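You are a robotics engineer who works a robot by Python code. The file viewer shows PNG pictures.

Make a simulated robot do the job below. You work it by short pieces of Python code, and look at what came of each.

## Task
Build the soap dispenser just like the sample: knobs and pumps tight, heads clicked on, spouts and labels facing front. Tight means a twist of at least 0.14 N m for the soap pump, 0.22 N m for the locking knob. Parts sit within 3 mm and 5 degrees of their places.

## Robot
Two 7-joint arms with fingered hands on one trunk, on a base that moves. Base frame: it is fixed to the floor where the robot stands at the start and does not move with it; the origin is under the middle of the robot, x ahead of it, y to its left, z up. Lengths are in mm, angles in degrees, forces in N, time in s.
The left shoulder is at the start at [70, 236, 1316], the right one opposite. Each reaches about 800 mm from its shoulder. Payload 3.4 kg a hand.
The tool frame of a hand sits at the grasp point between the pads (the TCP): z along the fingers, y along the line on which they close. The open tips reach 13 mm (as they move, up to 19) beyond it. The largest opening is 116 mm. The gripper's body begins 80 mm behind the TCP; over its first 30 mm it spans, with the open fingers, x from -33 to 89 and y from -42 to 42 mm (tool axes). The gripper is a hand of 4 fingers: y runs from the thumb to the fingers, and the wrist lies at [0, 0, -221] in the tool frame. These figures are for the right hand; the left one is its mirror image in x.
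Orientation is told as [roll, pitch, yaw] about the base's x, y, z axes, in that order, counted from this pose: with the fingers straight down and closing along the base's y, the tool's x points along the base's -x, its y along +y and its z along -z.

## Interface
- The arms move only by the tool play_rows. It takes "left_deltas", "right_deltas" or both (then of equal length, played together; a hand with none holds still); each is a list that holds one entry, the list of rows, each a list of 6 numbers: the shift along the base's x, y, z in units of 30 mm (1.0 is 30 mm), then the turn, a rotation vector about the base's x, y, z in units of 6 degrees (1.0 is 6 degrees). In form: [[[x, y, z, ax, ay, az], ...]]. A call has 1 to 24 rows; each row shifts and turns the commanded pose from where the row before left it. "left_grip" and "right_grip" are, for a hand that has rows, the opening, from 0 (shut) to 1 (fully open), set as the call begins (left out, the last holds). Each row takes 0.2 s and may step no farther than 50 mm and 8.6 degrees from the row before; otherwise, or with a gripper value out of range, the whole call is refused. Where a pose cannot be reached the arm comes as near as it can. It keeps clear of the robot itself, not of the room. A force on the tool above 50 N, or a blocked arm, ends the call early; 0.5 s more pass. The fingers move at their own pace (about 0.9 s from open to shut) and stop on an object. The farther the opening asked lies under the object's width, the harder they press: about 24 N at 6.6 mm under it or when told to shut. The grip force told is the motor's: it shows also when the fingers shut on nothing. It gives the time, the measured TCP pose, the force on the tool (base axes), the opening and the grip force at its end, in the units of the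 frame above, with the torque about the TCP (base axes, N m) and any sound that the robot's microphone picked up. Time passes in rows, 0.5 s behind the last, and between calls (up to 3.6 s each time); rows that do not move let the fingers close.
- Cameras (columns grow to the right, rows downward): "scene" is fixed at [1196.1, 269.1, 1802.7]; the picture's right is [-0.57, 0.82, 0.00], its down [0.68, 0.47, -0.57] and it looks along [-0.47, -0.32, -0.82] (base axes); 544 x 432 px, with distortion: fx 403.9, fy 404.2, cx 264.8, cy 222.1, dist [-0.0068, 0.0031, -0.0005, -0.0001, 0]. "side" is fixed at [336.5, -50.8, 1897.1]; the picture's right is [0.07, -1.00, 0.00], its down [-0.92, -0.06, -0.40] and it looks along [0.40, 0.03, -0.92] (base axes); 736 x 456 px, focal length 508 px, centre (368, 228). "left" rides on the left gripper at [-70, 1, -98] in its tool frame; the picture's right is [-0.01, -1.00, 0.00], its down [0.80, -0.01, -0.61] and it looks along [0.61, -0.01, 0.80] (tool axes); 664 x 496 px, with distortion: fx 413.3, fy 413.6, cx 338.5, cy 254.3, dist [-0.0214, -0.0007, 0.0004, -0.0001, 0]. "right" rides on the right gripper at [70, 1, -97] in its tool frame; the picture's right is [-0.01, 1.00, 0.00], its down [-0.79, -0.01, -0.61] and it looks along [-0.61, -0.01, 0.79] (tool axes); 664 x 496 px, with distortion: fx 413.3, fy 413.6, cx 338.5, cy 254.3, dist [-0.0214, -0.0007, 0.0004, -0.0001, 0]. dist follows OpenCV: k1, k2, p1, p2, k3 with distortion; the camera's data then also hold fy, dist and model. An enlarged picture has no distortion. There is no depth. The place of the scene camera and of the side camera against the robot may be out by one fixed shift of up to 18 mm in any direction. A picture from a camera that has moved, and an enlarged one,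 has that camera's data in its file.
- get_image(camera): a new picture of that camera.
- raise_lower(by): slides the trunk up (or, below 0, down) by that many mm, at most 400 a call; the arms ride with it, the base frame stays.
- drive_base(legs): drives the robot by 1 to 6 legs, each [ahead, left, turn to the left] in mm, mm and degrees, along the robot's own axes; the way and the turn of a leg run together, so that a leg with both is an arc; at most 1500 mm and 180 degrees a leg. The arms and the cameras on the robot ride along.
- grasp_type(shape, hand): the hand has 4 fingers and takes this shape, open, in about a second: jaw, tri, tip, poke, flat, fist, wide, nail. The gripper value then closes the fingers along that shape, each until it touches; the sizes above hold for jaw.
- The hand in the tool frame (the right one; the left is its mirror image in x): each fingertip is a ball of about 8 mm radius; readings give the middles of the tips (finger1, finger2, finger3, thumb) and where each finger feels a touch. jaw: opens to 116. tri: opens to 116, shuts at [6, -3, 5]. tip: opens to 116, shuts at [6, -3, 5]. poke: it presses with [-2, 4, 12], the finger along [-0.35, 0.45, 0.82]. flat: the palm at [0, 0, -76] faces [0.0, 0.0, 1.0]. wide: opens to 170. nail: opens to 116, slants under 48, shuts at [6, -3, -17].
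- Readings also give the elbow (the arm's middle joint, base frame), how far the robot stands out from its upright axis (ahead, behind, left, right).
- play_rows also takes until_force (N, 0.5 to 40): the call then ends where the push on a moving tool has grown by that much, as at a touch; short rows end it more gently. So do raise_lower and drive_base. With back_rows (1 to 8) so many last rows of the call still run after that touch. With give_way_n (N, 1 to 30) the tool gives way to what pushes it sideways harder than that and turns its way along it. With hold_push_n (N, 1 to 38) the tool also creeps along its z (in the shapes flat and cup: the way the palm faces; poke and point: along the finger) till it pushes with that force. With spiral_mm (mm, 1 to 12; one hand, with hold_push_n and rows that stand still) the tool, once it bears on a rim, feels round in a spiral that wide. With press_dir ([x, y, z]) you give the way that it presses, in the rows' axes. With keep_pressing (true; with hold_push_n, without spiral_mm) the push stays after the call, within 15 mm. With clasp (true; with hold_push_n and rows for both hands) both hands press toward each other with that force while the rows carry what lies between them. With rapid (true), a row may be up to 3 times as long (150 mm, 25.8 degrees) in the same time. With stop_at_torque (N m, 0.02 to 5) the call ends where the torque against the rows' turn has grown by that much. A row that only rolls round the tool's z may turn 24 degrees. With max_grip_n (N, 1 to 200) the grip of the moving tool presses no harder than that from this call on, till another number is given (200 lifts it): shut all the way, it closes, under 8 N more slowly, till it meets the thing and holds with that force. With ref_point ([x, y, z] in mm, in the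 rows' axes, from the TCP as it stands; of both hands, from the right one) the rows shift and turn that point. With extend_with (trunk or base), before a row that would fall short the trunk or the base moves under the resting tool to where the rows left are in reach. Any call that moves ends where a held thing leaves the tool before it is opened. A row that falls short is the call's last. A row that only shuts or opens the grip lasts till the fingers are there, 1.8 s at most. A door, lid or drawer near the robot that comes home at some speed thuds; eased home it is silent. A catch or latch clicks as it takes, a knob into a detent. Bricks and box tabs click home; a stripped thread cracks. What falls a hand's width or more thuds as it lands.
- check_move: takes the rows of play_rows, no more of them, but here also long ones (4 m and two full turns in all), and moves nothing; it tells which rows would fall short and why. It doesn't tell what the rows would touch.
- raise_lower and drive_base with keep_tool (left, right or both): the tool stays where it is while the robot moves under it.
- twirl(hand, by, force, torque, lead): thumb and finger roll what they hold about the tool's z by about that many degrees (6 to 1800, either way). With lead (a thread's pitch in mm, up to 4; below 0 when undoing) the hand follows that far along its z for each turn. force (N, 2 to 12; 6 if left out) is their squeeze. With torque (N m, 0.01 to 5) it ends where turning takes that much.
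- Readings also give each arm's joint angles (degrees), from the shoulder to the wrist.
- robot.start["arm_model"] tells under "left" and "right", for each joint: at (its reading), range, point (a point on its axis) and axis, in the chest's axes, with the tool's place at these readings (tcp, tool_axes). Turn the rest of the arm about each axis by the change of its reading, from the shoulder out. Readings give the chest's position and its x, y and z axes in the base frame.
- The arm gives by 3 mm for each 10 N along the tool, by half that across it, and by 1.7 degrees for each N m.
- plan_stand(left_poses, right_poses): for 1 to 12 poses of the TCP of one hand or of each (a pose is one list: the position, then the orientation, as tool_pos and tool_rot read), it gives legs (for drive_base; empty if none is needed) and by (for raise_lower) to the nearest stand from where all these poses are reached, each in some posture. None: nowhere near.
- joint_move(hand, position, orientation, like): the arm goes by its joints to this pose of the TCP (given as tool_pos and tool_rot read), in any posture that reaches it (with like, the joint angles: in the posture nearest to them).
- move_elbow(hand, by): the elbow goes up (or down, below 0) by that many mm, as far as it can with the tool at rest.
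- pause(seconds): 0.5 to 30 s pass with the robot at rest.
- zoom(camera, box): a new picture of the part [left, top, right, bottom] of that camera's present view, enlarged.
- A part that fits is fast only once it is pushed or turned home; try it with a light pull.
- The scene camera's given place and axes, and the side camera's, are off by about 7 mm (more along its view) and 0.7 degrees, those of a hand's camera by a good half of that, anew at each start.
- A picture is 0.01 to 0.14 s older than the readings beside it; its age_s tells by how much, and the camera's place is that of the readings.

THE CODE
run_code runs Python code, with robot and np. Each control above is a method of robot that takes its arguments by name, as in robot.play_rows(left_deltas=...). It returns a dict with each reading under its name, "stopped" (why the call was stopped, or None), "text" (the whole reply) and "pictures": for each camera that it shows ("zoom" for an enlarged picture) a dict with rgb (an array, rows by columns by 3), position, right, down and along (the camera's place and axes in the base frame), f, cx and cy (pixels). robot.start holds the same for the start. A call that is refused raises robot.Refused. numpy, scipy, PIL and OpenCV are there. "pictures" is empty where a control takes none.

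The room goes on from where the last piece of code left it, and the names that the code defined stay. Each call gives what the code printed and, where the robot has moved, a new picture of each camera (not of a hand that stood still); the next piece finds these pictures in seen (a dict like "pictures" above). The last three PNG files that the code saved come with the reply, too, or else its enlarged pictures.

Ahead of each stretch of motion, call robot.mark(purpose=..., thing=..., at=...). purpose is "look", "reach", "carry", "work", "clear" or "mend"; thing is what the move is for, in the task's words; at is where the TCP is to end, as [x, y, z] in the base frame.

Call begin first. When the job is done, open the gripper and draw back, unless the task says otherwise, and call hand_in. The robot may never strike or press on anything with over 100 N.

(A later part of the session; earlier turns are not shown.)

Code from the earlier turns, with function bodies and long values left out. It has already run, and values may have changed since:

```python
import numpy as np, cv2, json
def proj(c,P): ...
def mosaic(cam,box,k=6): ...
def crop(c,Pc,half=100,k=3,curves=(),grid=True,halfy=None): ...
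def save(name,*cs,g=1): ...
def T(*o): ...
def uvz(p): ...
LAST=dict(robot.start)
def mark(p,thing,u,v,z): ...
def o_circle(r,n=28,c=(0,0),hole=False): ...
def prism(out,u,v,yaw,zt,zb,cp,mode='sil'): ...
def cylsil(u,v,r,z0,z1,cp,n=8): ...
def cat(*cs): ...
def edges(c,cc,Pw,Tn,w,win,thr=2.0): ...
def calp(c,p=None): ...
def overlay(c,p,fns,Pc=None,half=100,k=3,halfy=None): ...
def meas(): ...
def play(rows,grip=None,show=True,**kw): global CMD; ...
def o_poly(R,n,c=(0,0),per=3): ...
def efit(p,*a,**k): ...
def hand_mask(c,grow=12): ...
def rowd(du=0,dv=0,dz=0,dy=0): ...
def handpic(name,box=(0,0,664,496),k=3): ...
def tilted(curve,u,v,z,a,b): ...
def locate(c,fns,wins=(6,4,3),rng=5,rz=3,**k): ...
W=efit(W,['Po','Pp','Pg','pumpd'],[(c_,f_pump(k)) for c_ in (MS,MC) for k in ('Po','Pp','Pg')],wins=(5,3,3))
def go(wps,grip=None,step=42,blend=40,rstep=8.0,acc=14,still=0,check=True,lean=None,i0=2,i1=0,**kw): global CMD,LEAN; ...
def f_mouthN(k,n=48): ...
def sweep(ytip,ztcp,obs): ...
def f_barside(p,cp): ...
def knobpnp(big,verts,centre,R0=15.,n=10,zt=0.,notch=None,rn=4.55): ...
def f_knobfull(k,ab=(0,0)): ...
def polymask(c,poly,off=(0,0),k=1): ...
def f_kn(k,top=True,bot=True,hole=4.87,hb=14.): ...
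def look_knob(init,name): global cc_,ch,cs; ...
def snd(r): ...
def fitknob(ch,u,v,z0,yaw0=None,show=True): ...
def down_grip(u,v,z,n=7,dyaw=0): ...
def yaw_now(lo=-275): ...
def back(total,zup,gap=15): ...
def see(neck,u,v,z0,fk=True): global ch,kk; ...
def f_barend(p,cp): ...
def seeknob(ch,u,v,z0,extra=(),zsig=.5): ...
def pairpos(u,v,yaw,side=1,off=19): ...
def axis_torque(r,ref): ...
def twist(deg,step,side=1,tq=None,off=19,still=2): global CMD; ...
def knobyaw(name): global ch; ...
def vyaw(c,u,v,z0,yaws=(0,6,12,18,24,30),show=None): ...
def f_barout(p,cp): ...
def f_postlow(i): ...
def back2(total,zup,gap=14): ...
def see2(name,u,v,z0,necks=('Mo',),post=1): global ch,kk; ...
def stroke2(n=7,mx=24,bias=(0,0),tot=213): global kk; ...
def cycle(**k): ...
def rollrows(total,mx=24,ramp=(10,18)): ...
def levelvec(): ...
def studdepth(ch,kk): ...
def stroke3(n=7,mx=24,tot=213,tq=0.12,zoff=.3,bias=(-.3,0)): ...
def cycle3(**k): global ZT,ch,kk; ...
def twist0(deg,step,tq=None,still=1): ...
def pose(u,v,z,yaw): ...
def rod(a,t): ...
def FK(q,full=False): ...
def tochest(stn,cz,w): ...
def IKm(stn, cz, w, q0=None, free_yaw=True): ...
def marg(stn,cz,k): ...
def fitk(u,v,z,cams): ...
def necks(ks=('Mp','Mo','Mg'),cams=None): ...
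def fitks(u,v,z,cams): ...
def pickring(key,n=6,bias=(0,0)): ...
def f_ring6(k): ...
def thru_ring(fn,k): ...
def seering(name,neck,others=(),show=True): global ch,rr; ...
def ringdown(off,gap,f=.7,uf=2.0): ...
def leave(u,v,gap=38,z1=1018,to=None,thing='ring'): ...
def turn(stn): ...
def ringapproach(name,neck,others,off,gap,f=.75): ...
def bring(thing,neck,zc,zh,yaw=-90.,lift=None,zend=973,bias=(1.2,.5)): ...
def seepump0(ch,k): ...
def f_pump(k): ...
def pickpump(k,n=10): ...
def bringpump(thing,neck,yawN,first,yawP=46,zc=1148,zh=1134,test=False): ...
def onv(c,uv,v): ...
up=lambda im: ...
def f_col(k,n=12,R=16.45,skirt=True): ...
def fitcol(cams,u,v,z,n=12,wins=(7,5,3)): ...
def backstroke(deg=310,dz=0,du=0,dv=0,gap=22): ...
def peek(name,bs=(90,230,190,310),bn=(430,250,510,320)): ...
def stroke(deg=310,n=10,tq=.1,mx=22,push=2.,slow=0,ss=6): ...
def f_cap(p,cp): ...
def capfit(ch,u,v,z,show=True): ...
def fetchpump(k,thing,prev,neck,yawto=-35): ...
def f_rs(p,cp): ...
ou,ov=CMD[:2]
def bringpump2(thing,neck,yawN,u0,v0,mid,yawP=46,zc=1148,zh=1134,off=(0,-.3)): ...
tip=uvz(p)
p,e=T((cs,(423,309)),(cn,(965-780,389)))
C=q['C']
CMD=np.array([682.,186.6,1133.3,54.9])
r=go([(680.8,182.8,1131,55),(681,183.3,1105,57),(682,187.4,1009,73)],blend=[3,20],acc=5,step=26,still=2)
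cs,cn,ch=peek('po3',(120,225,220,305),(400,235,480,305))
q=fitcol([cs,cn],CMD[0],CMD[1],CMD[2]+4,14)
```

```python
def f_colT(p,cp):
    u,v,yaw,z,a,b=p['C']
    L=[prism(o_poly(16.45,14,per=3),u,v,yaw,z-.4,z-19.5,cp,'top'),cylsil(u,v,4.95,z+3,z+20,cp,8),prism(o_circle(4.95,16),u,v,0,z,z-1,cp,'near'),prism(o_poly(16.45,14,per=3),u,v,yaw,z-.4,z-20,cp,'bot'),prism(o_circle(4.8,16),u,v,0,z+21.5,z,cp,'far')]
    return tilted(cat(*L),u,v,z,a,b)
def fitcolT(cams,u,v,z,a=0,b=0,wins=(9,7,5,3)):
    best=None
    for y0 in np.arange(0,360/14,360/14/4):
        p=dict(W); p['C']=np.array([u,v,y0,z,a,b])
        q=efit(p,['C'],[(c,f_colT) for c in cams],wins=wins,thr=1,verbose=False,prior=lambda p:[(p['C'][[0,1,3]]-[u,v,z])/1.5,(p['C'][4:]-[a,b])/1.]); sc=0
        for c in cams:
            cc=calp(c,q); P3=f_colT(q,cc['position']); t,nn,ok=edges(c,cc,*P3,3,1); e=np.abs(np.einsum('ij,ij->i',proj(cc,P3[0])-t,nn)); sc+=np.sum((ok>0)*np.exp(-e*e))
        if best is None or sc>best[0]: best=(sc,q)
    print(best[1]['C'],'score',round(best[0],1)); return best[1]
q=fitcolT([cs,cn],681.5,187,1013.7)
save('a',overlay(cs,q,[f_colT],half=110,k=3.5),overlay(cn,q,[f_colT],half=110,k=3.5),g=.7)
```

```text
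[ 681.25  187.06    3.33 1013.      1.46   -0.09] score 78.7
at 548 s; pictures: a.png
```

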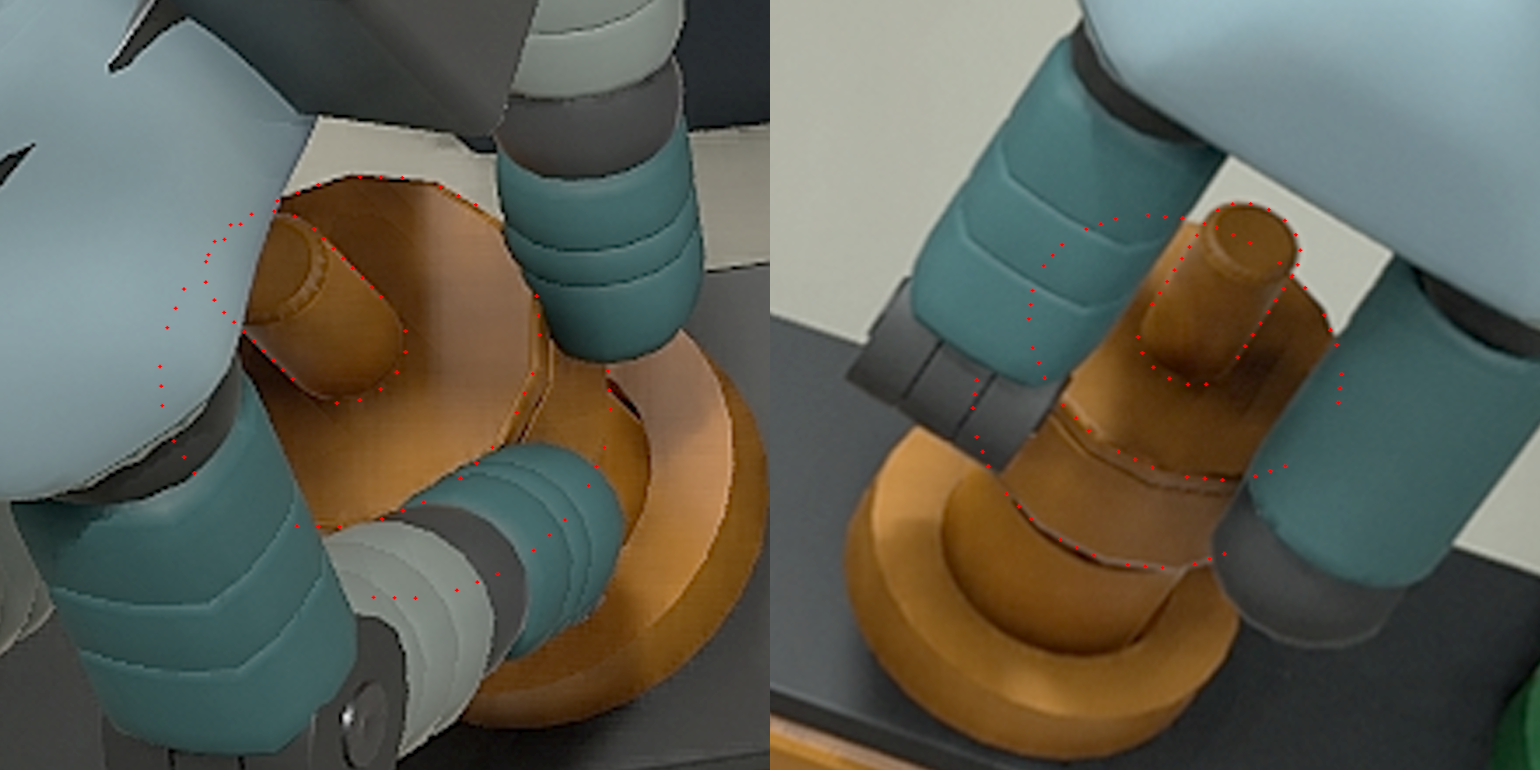

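```python
rows=[rowd(.8,.1,-1.5),rowd(.4,0,-2)]+[rowd(0,0,-2.5)]*3+[rowd(0,0,-2)]*4
r=play(rows,until_force=2.5); snd(r); print(r['left_fingertips'],meas())
cs,cn,ch=peek('po4',(120,225,220,305),(400,235,480,305))
q=fitcolT([cs,cn],682.9,187.5,meas()[2]+3.6)
save('a',overlay(cs,q,[f_colT],half=110,k=3.5),overlay(cn,q,[f_colT],half=110,k=3.5),g=.7)
```

```text
t 549.5 uvz [ 684.53  189.45 1003.4 ] rot [0.2, -0.1, 85.4] yaw 73.0 F [-0.5, -0.5, -0.3] M [-0.05, -0.02, 0.0] gap 10.9 gf 10.1 stopped stopped in row 5 (left hand): the force on the tool changed by as much as was asked; the commanded pose now lies on the row's line, as far along as the tool got
    left_touch: [[-14.1, 6.0, 1.7], [15.3, 7.9, 3.3], [15.0, -8.8, 2.7], [-15.2, -4.5, 1.4]] | left joints allow a turn about the tool's z of: [330.0, -10.0] | stopped in row 5 (left hand): the force on the tool changed by as much as was asked; the commanded pose now lies on the row's line, as far along as the tool got
[[-19.2, 7.6, 3.4], [18.8, 11.1, 3.3], [19.0, -12.6, 4.0], [-19.3, -7.4, 1.5]] [ 684.53  189.45 1003.4    73.02]
[ 684.05  188.05    1.67 1007.25    1.56   -0.19] score 82.3
at 549 s; pictures: scene, left, side, a.png
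```

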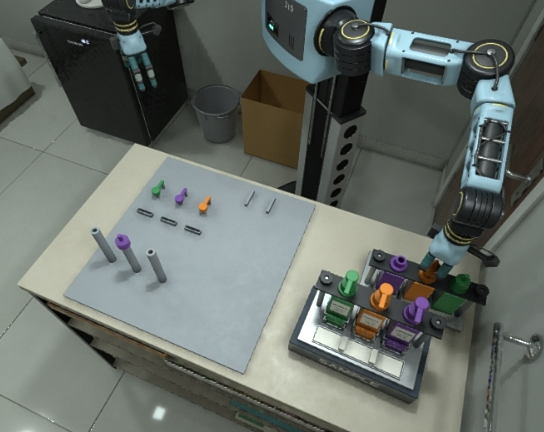

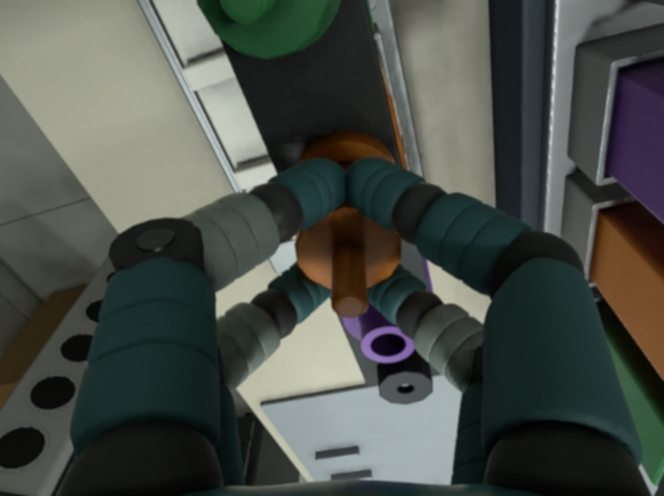

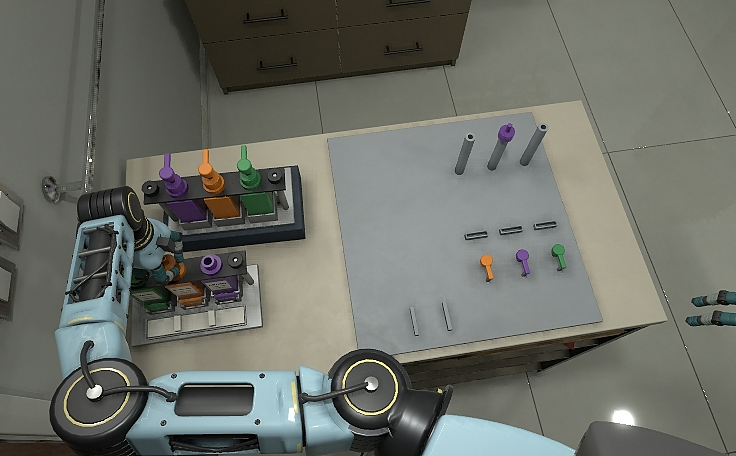

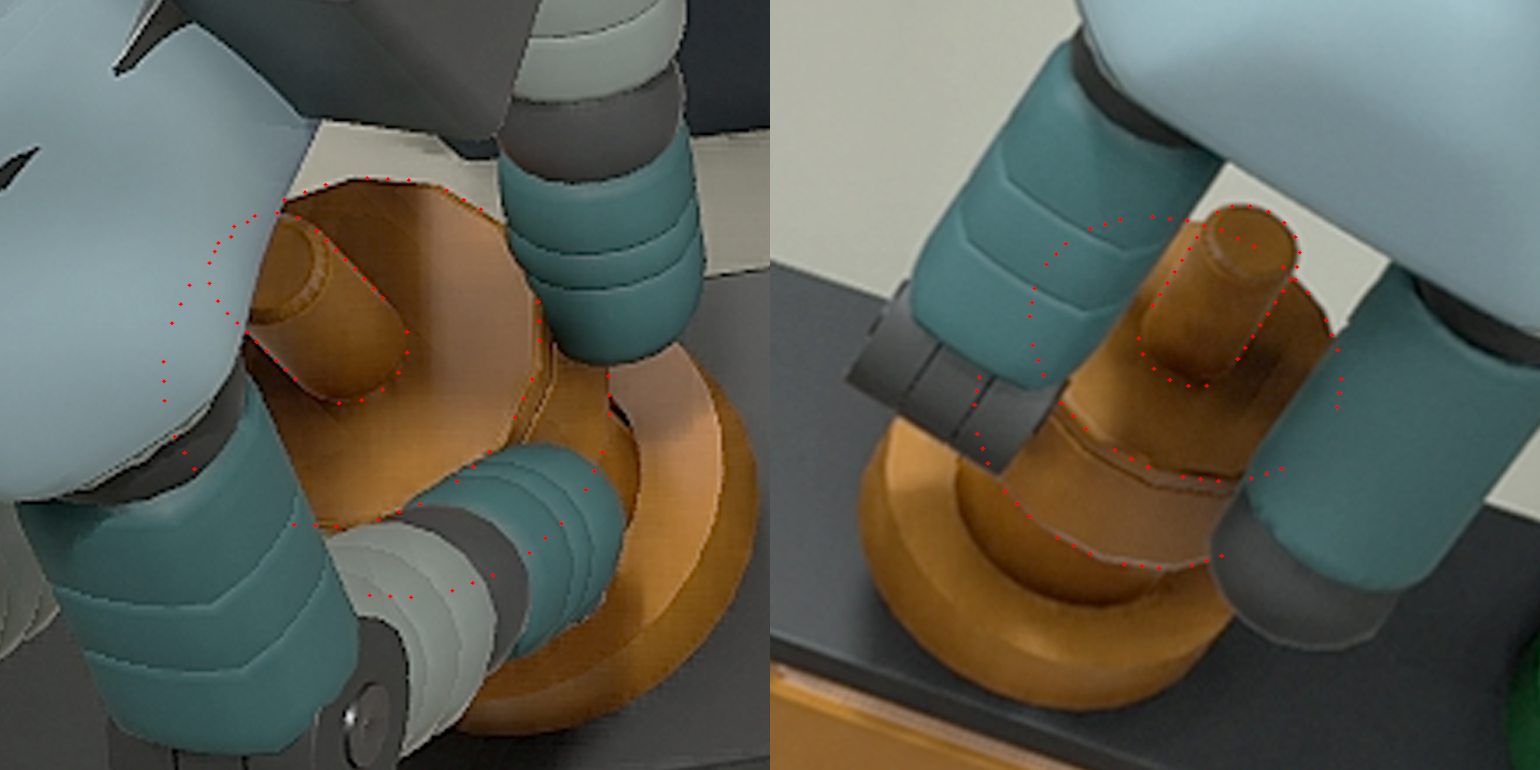

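```python
rows=[rowd(-.45,-.35,.2),rowd(-.2,-.15,-.3),rowd(0,0,-1)]+[rowd(0,0,-2)]*5
r=play(rows,until_force=2.5); snd(r); print(r['left_fingertips'],meas())
cs,cn,ch=peek('po5',(120,225,220,305),(400,235,480,305))
q=fitcolT([cs,cn],683,187.5,meas()[2]+3.8)
save('a',overlay(cs,q,[f_colT],half=110,k=3.5),overlay(cn,q,[f_colT],half=110,k=3.5),g=.7)
```

```text
t 551.7 uvz [682.35 190.23 995.2 ] rot [0.1, 0.0, 85.4] yaw 73.0 F [-0.2, 0.1, 0.8] M [-0.14, 0.01, -0.02] gap 10.9 gf 9.8 stopped stopped in row 8 (left hand): the force on the tool changed by as much as was asked; the commanded pose now lies on the row's line, as far along as the tool got
    left_touch: [[-14.3, 6.2, 1.4], [14.7, 8.1, 3.0], [14.8, -8.6, 2.7], [-14.7, -5.7, 0.3]] | left joints allow a turn about the tool's z of: [330.0, -10.0] | stopped in row 8 (left hand): the force on the tool changed by as much as was asked; the commanded pose now lies on the row's line, as far along as the tool got
[[-19.2, 7.6, 3.4], [18.8, 11.1, 3.3], [19.0, -12.6, 4.0], [-19.3, -7.4, 1.5]] [682.35 190.23 995.2   73.02]
[ 683.16  188.2     0.61 1000.33    0.24    0.4 ] score 89.2
at 552 s; pictures: scene, left, side, a.png
```

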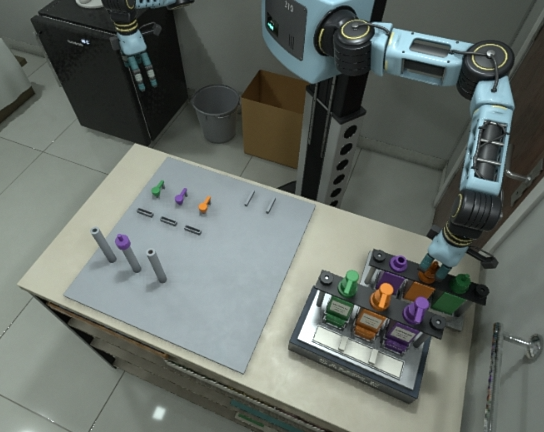

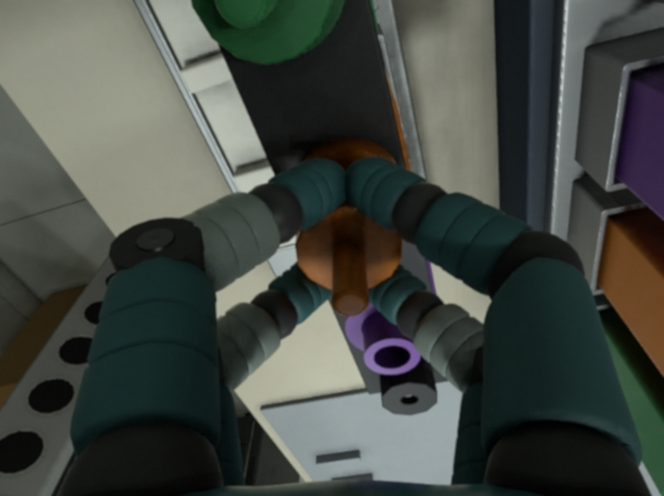

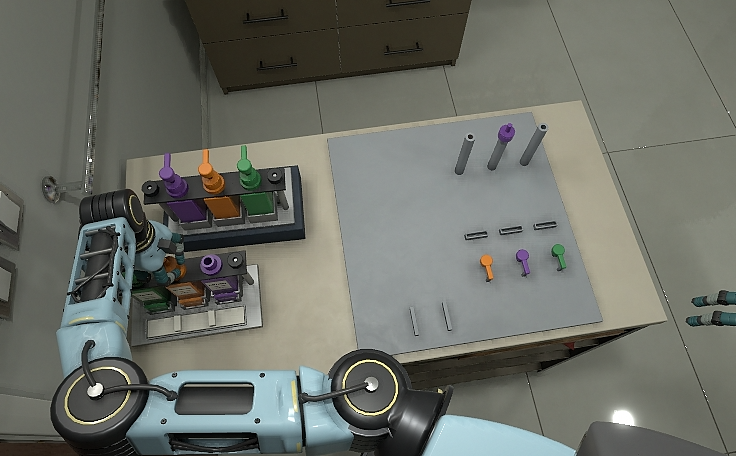

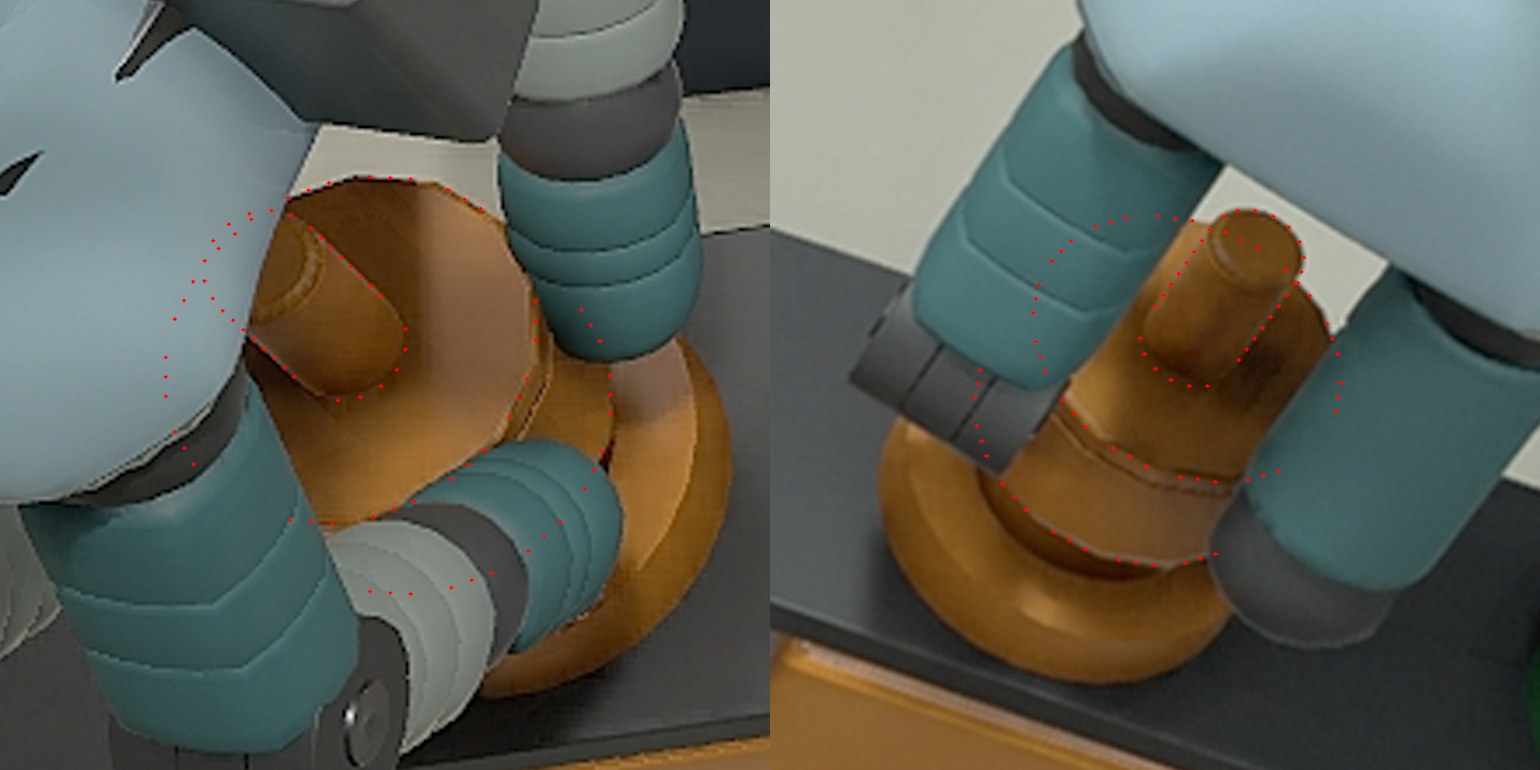

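```python
mark('work','orange soap pump',*W['Mo'][:2],988)
r=stroke(316,n=0,push=2.5); assert not r['stopped']
r=backstroke(316,dz=2.5); assert not r['stopped']
r=stroke(316)
cs,cn,ch=peek('po6',(120,225,220,305),(400,235,480,305))
q=fitcolT([cs,cn],683,188,995.1)
save('a',overlay(cs,q,[f_colT],half=110,k=3.5),overlay(cn,q,[f_colT],half=110,k=3.5),g=.7)
```

```text
t 555.5 uvz [682.83 188.69 992.8 ] rot [0.1, 0.0, 129.3] yaw -243.1 F [-0.3, -1.2, 2.0] M [-0.1, -0.05, 0.04] gap 10.8 gf 10.1 stopped None
    left_touch: [[-13.8, 5.8, 2.3], [14.8, 8.2, 2.8], [15.5, -9.8, 2.5], [-15.3, -4.3, -0.5]] | left joints allow a turn about the tool's z of: [10.0, -330.0]
    [[-19.2, 7.6, 3.4], [18.8, 11.1, 3.3], [19.0, -12.6, 4.0], [-19.9, -7.2, 2.0]] dz -2.4 dj7 -315.8 j7 -157.2 torque 0.040
t 560.0 uvz [683.54 190.07 995.1 ] rot [0.1, 0.0, 85.5] yaw 73.1 F [0.3, 0.2, -0.4] M [-0.04, -0.02, 0.0] gap 22.0 gf 0.0 stopped None
    left joints allow a turn about the tool's z of: [330.0, -20.0]
   j7 156.1 None
t 561.2 uvz [683.45 190.09 994.7 ] rot [0.2, 0.1, 85.4] yaw 73.0 F [0.9, -0.1, 0.6] M [-0.02, -0.03, -0.04] gap 5.6 gf 10.2 stopped None
    left_mean force: [0.11, -0.25, -0.12] | left_touch: [[-12.7, 7.9, 3.9], [13.3, 11.0, 3.6], [13.2, -11.3, 4.0], [-13.9, -5.4, 4.1]] | left joints allow a turn about the tool's z of: [330.0, -20.0]
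    tips [[-18.3, 10.4, 4.8], [19.8, 13.6, 3.8], [19.2, -14.3, 3.7], [-19.1, -7.9, 5.1]]
t 565.0 uvz [682.91 189.5  991.9 ] rot [0.1, -0.2, 129.6] yaw -242.8 F [-0.7, 1.2, 2.3] M [0.0, -0.03, 0.01] gap 5.0 gf 10.0 stopped None
    left_touch: [[-14.0, 4.7, 3.6], [13.6, 10.3, 3.3], [14.7, -11.0, 4.5], [-15.1, -3.6, 2.8]] | left joints allow a turn about the tool's z of: [10.0, -360.0]
    [[-19.1, 8.7, 4.0], [18.7, 13.5, 4.6], [19.4, -12.7, 4.0], [-18.5, -7.0, 4.1]] dz -3.2 dj7 -312.9 j7 -156.8 torque 0.010
[683.37 188.02  15.39 995.2    0.41   0.35] score 71.1
at 565 s; pictures: scene, left, side, a.png
```

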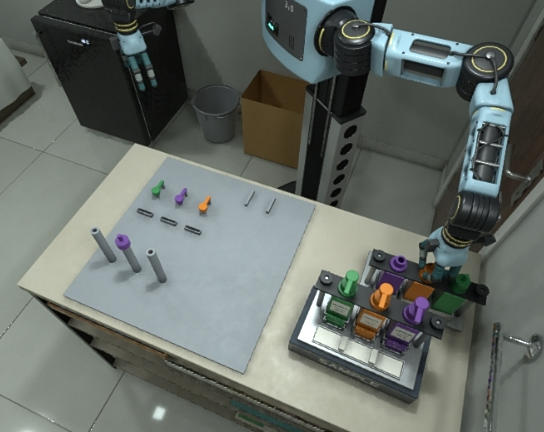

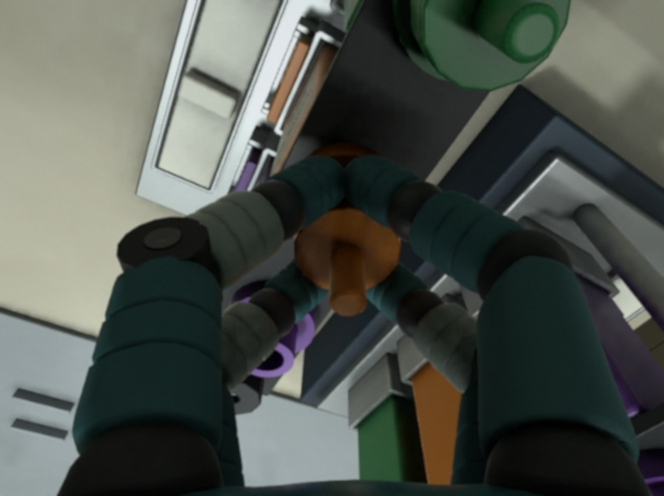

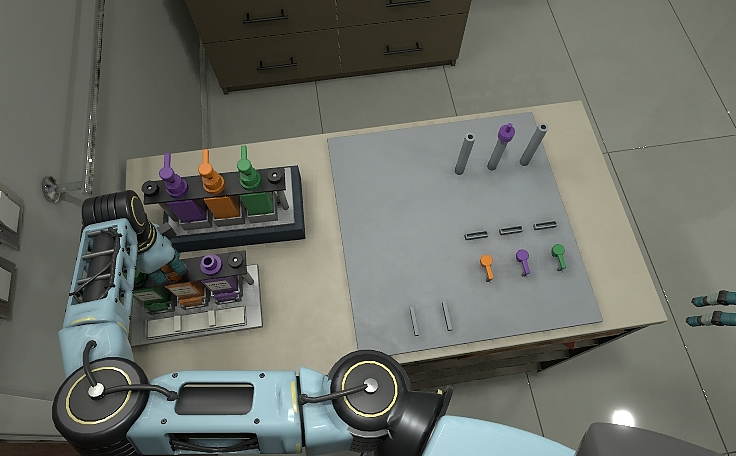

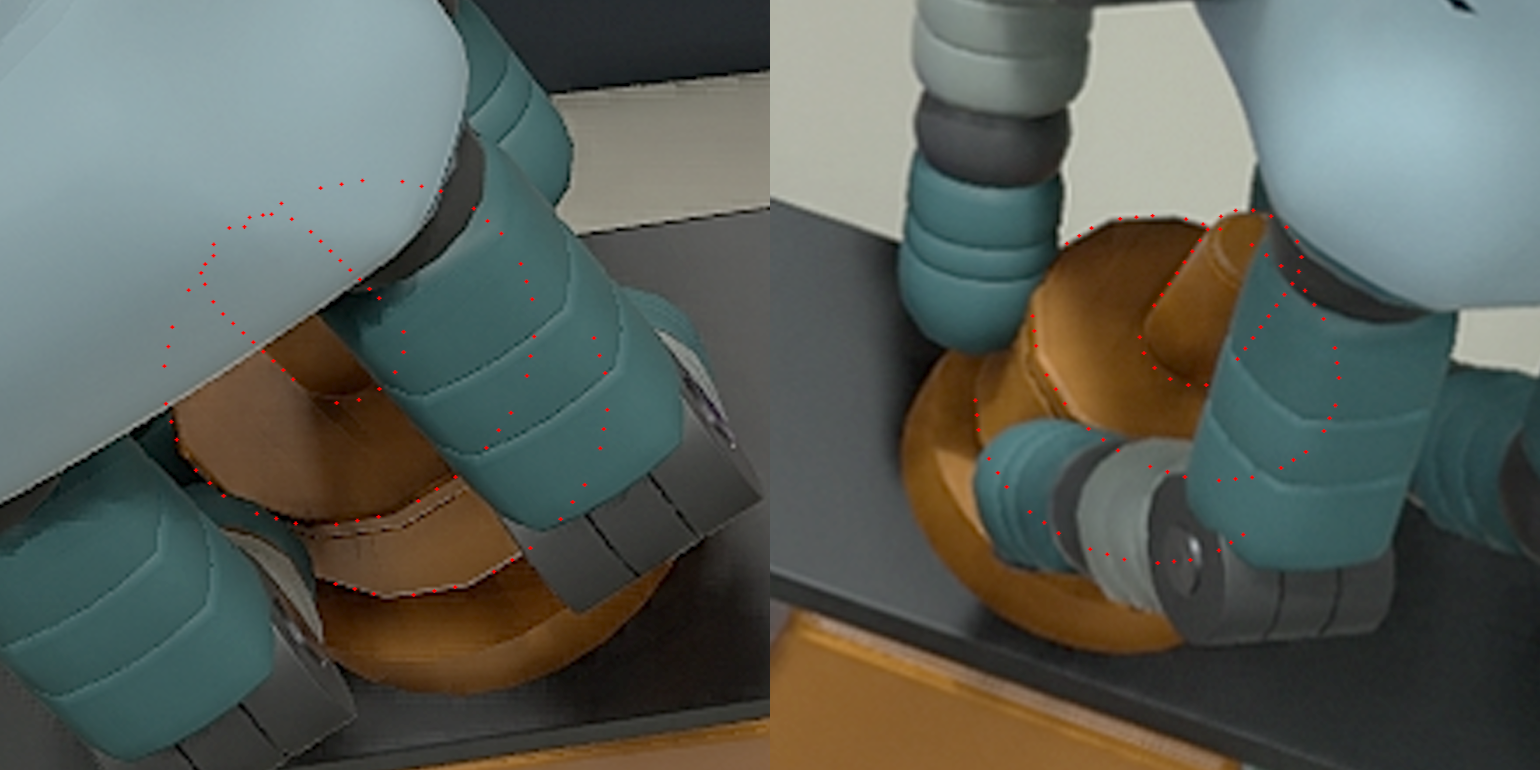

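```python
r=backstroke(316,dz=0.8,dv=-.6); assert not r['stopped']
r=stroke(316); assert not r['stopped']
r=backstroke(230,dz=0.5); assert not r['stopped']
r=stroke(190,n=12,tq=.13,slow=90,ss=5,mx=20)
ch=handpic('hpo7',(200,100,480,380),4); hand_mask(ch,grow=4); q=capfit(ch,683,188,991)
save('a',overlay(ch,q,[f_cap],half=330,k=1.3),g=.8)
```

```text
t 569.4 uvz [681.65 188.44 991.9 ] rot [0.2, -0.1, 85.7] yaw 73.3 F [0.2, 0.1, 0.8] M [-0.02, 0.01, 0.0] gap 22.1 gf 0.1 stopped None
    left joints allow a turn about the tool's z of: [330.0, -20.0]
   j7 153.2 None
t 570.7 uvz [682.83 187.26 990.6 ] rot [0.2, 0.0, 85.4] yaw 73.0 F [-0.8, 0.3, 0.3] M [0.02, -0.01, 0.02] gap 10.9 gf 6.8 stopped None
    left_mean force: [0.1, 0.29, 0.25] | left_touch: [[-14.9, 8.9, 3.5], [13.8, 7.8, 3.9], [14.3, -8.2, 3.7], [-15.3, -9.2, 4.0]] | left joints allow a turn about the tool's z of: [330.0, -20.0]
    tips [[-19.6, 12.7, 3.4], [19.2, 12.6, 4.3], [18.4, -10.8, 4.2], [-19.1, -11.6, 4.2]]
t 574.5 uvz [683.58 188.84 986.4 ] rot [-0.1, -0.2, 129.3] yaw -243.1 F [0.8, 0.3, 0.3] M [0.03, -0.02, 0.02] gap 10.8 gf 7.7 stopped None
    left_touch: [[-14.2, 8.5, 3.8], [13.9, 5.7, 3.3], [12.2, -7.3, 3.5], [-14.9, -8.5, 3.9]] | left joints allow a turn about the tool's z of: [10.0, -360.0]
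    [[-18.6, 12.1, 4.2], [19.4, 9.3, 2.8], [18.3, -9.5, 3.1], [-19.1, -11.6, 4.2]] dz -5.5 dj7 -310.3 j7 -157.1 torque 0.020
t 578.3 uvz [681.66 188.03 987.9 ] rot [0.0, 0.0, -0.6] yaw -13.0 F [0.0, -0.3, 0.3] M [-0.03, -0.01, 0.01] gap 21.5 gf 0.1 stopped None
    left joints allow a turn about the tool's z of: [240.0, -130.0]
   j7 68.7 None
t 579.6 uvz [681.87 187.57 988.1 ] rot [0.0, 0.0, -0.8] yaw -13.2 F [-0.5, -0.2, 1.9] M [-0.01, -0.01, -0.02] gap 2.0 gf 6.6 stopped None
    left_mean force: [0.34, -0.03, 0.72] | left_touch: [[-13.4, 11.7, 4.5], [12.7, 10.2, 6.5], -, [-14.2, -7.3, 5.8]] | left joints allow a turn about the tool's z of: [240.0, -130.0]
    tips [[-19.4, 15.6, 4.4], [19.1, 11.8, 7.1], [18.4, -14.1, 4.6], [-18.6, -8.1, 6.1]]
Traceback (most recent call last):
  File "code218", line 5, in <module>
    r=stroke(190,n=12,tq=.13,slow=90,ss=5,mx=20)
  File "code201", line 7, in stroke
    r=play(rows,hold_push_n=push,stop_at_torque=tq); snd(r)
  File "code25", line 32, in play
    r=upd(robot.play_rows(left_deltas=[rows],**kw),show)
          ~~~~~~~~~~~~~~~^^^^^^^^^^^^^^^^^^^^^^^^^
Refused: the rows must be a list of 1 to 24 entries
at 580 s; pictures: scene, left, side
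```

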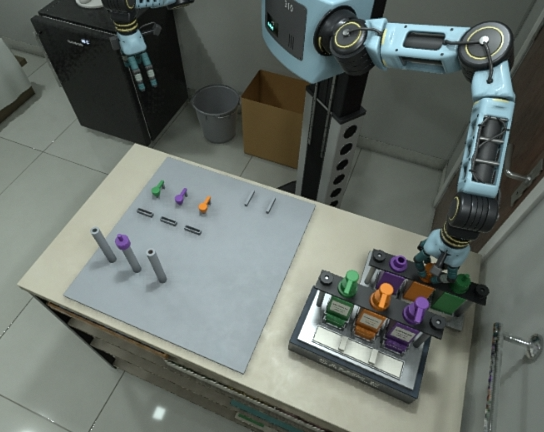

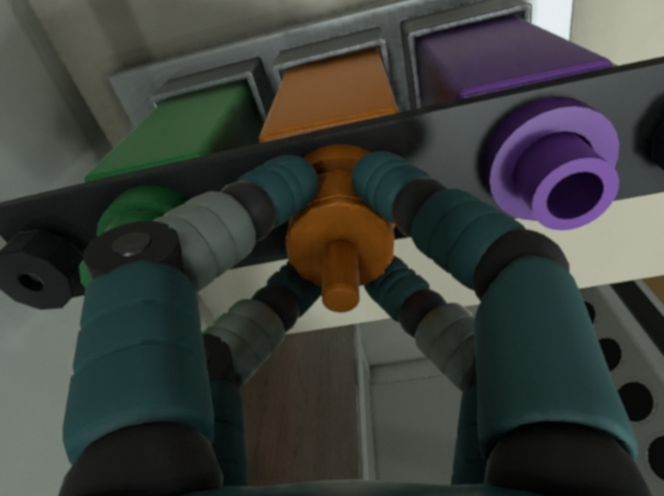

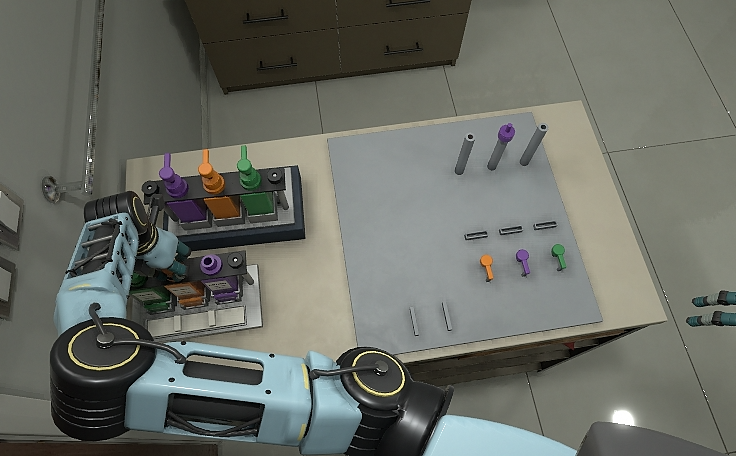

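```python
j0=LAST['left_joint angles'][6]
rows=[rowd(.5,.8,0,-8)]+[[0,0,0,0,0,-a/6] for a in (15,20,20,18,14,10)]+[[0,0,0,0,0,-5/6]]*17
r=play(rows,hold_push_n=2,stop_at_torque=.13); snd(r); print(r['left_fingertips'],r['left_joint angles'][6]-j0)
ch=handpic('hpo7',(200,100,480,380),4); hand_mask(ch,grow=4); q=capfit(ch,683,188,991)
save('a',overlay(ch,q,[f_cap],half=330,k=1.3),g=.8)
```

```text
t 583.6 uvz [683.43 188.15 984.8 ] rot [0.5, -0.4, -150.3] yaw -162.7 F [0.0, -0.1, 0.1] M [-0.07, -0.02, 0.04] gap 0.4 gf 12.2 stopped stopped in row 17 (left hand): the torque grew by the amount asked; the commanded pose is now the measured one
    left_touch: [[-15.2, 8.9, 3.2], [13.6, 4.1, 3.7], [14.0, -5.4, 0.8], [-17.5, -4.9, 0.7]] | left joints allow a turn about the tool's z of: [90.0, -280.0] | stopped in row 17 (left hand): the torque grew by the amount asked; the commanded pose is now the measured one
[[-18.4, 13.1, 2.9], [18.6, 3.9, 3.2], [18.7, -7.0, 2.5], [-22.3, -3.9, 3.9]] -147.0
cap [682.54 188.98  10.6  992.19] yaw mod 10.596702255249928 score 13.2
at 584 s; pictures: scene, left, side, a.png
```

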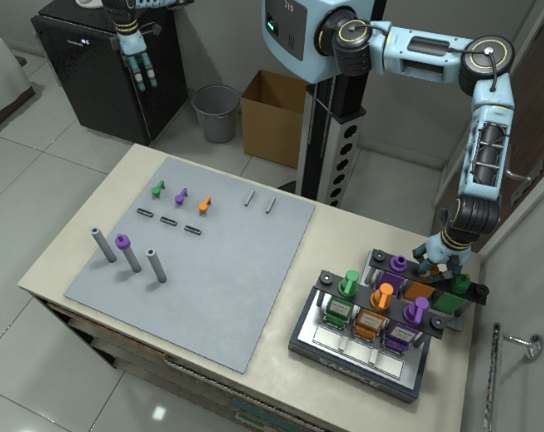

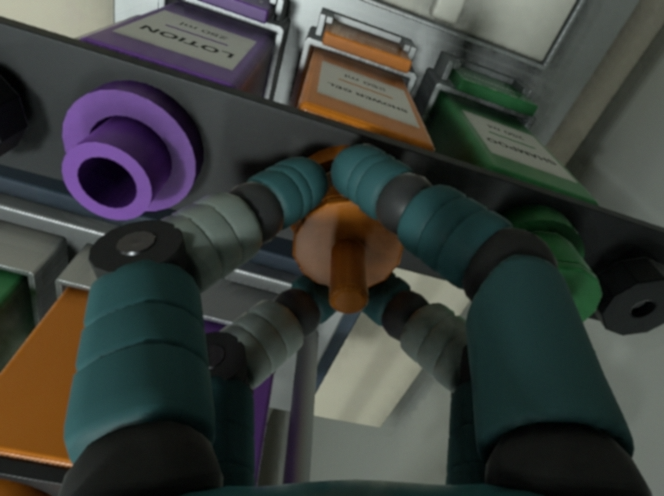

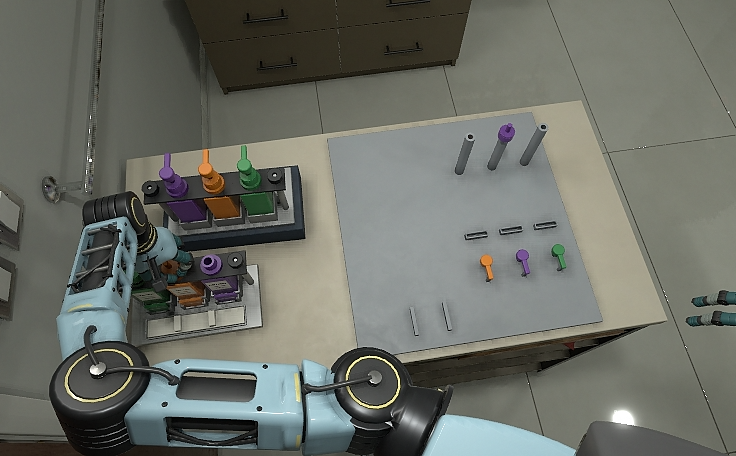

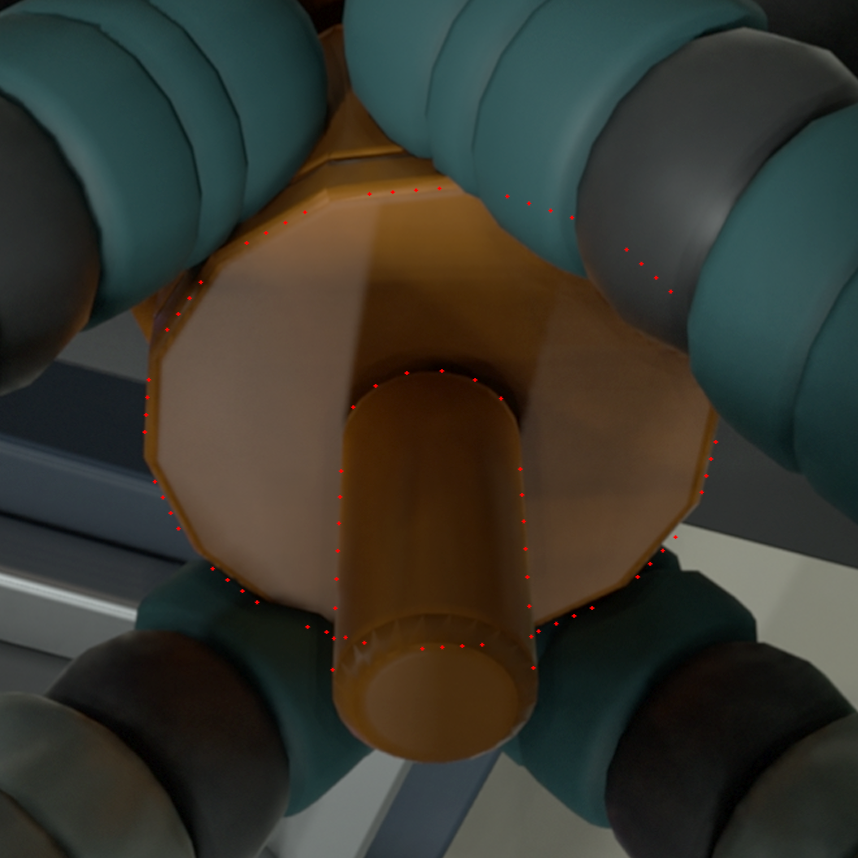

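```python
r=twist0(-30,1.6,tq=.14,still=2)
ch=handpic('hpo8',(200,100,480,380),4); hand_mask(ch,grow=4); q=capfit(ch,683,188,991)
save('a',overlay(ch,q,[f_cap],half=330,k=1.3),g=.8)
```

```text
t 584.8 uvz [683.6  188.01 984.7 ] rot [0.9, -0.3, -153.1] yaw -165.5 F [1.5, 0.5, 0.4] M [0.03, -0.11, 0.06] gap 0.1 gf 12.3 stopped stopped in row 4 (left hand): the torque grew by the amount asked; the commanded pose is now the measured one
    left_touch: [[-14.3, 9.9, 2.3], [13.8, 4.0, 4.9], [14.8, -5.5, 3.4], [-17.0, -4.8, -1.4]] | left joints allow a turn about the tool's z of: [90.0, -280.0] | stopped in row 4 (left hand): the torque grew by the amount asked; the commanded pose is now the measured one
    turned -2.8  torque 0.060 [[-18.4, 13.1, 2.9], [19.0, 2.2, 3.7], [18.7, -7.0, 2.5], [-21.9, -4.2, 4.4]] [[-14.3, 9.9, 2.3], [13.8, 4.0, 4.9], [14.8, -5.5, 3.4], [-17.0, -4.8, -1.4]]
cap [683.16 188.47  13.73 990.77] yaw mod 13.72828902430276 score 13.8
at 585 s; pictures: scene, side, a.png
```

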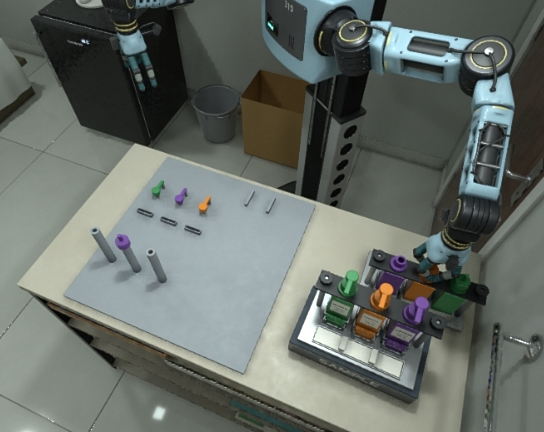

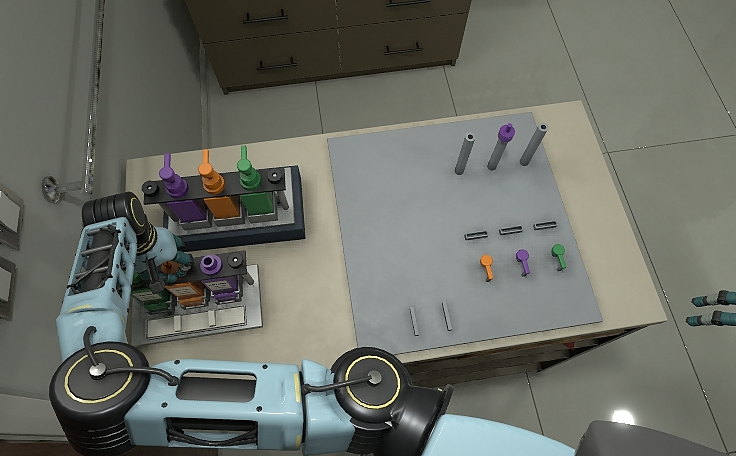

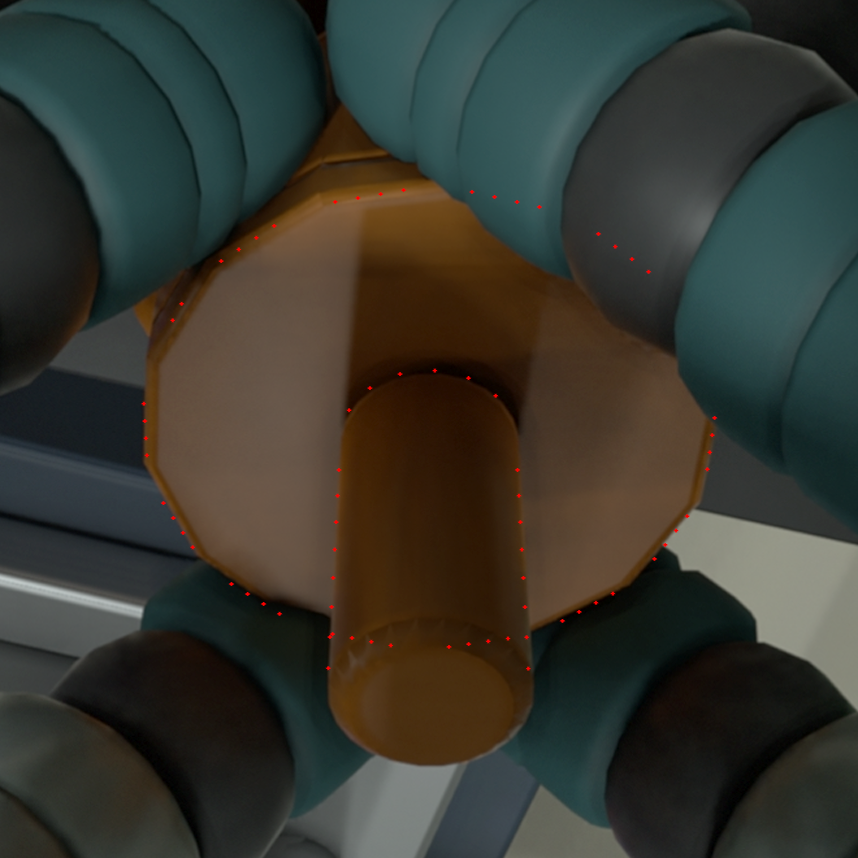

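```python
r=twist0(-3.3,1.1,still=2)
ch=handpic('hpo9',(200,100,480,380),4); hand_mask(ch,grow=4)
save('a',crop(ch,(580,580),330,1.3),g=.8)
```

```text
t 585.9 uvz [683.63 188.11 984.5 ] rot [0.9, -0.2, -156.3] yaw -168.7 F [2.4, 0.0, -0.2] M [0.05, -0.16, 0.14] gap 0.1 gf 11.9 stopped None
    left_mean force: [2.23, -0.25, 0.07] | left_touch: [[-13.9, 9.6, 3.7], [13.9, 3.0, 5.3], [14.2, -4.8, 3.1], [-17.5, -5.4, -1.1]] | left joints allow a turn about the tool's z of: [80.0, -280.0]
    turned -3.2  torque 0.140 [[-18.4, 13.1, 2.9], [19.0, 2.2, 3.7], [18.7, -7.0, 2.5], [-22.4, -1.3, 3.3]] [[-13.9, 9.6, 3.7], [13.9, 3.0, 5.3], [14.2, -4.8, 3.1], [-17.5, -5.4, -1.1]]
at 586 s; pictures: scene, left, side, a.png
```

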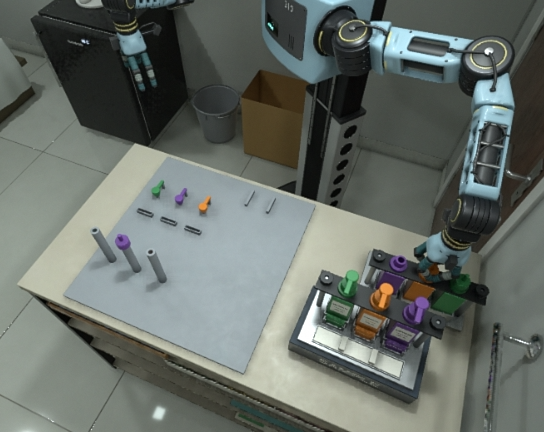

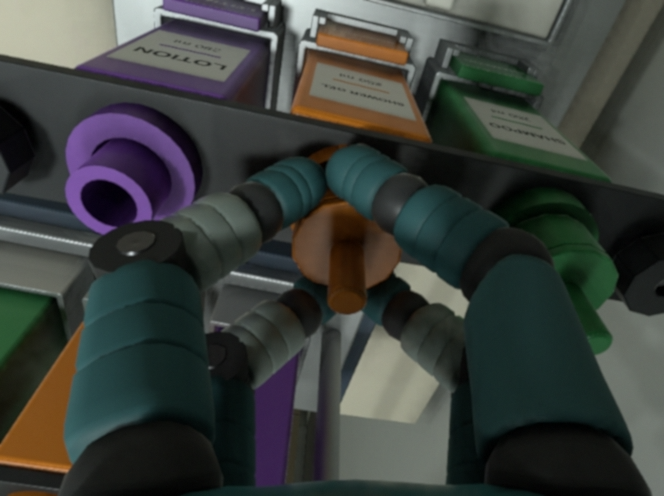

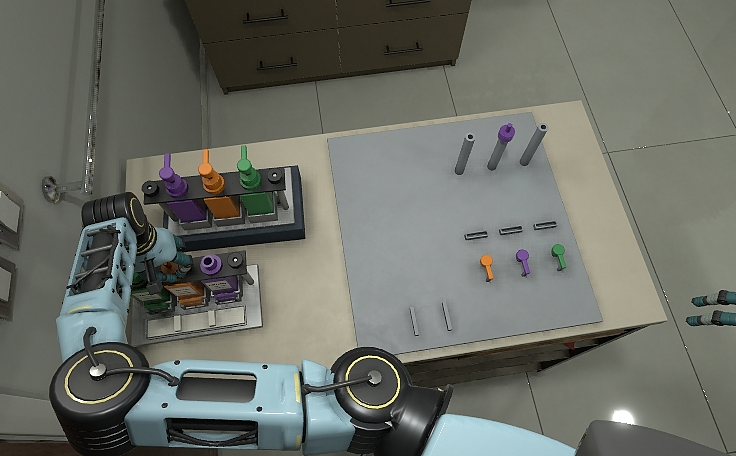

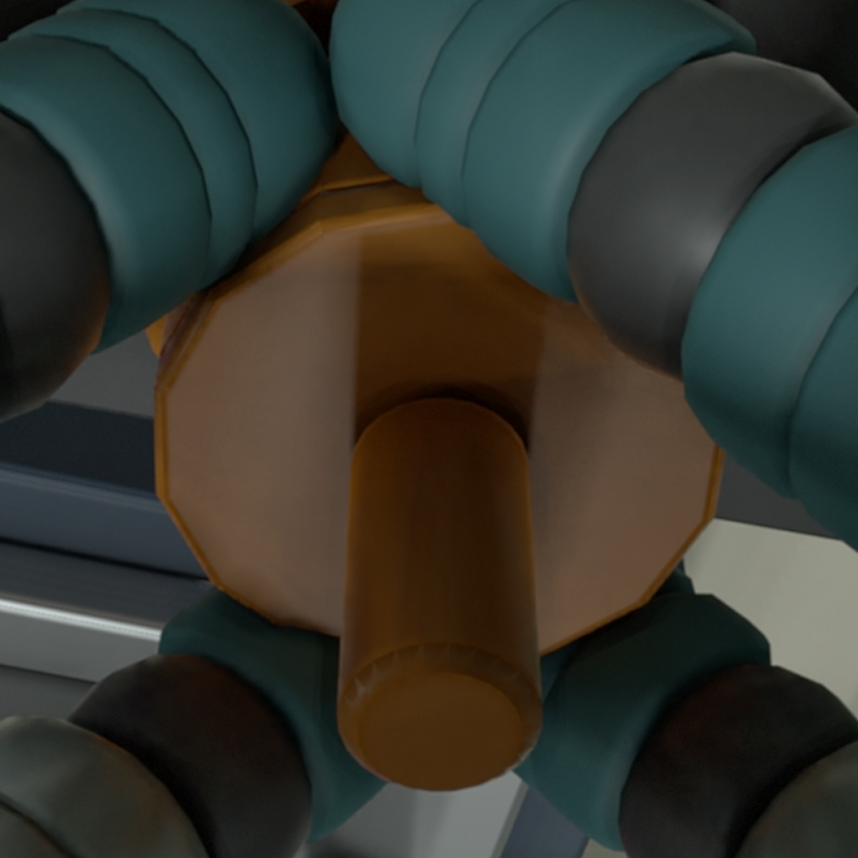

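```python
r=twist0(-4.2,1.4,still=2)
ch2=handpic('hpo10',(200,100,480,380),4)
save('a',crop(ch,(580,580),330,1.2),crop(ch2,(580,580),330,1.2),g=.8)
```

```text
t 587.2 uvz [683.72 188.09 984.3 ] rot [0.8, -0.3, -160.1] yaw -172.5 F [3.2, 1.6, 0.2] M [0.02, -0.19, 0.21] gap 0.1 gf 11.9 stopped None
    left_mean force: [2.42, 0.63, -0.1] | left_touch: [[-13.9, 10.7, 3.5], [14.4, 2.9, 6.0], [14.0, -5.9, 3.1], [-17.6, -3.6, -1.5]] | left joints allow a turn about the tool's z of: [80.0, -290.0]
    turned -3.8  torque 0.210 [[-18.4, 13.1, 2.9], [19.3, 1.8, 2.3], [18.7, -7.0, 2.5], [-23.0, -0.9, 3.8]] [[-13.9, 10.7, 3.5], [14.4, 2.9, 6.0], [14.0, -5.9, 3.1], [-17.6, -3.6, -1.5]]
at 587 s; pictures: scene, left, side, a.png
```

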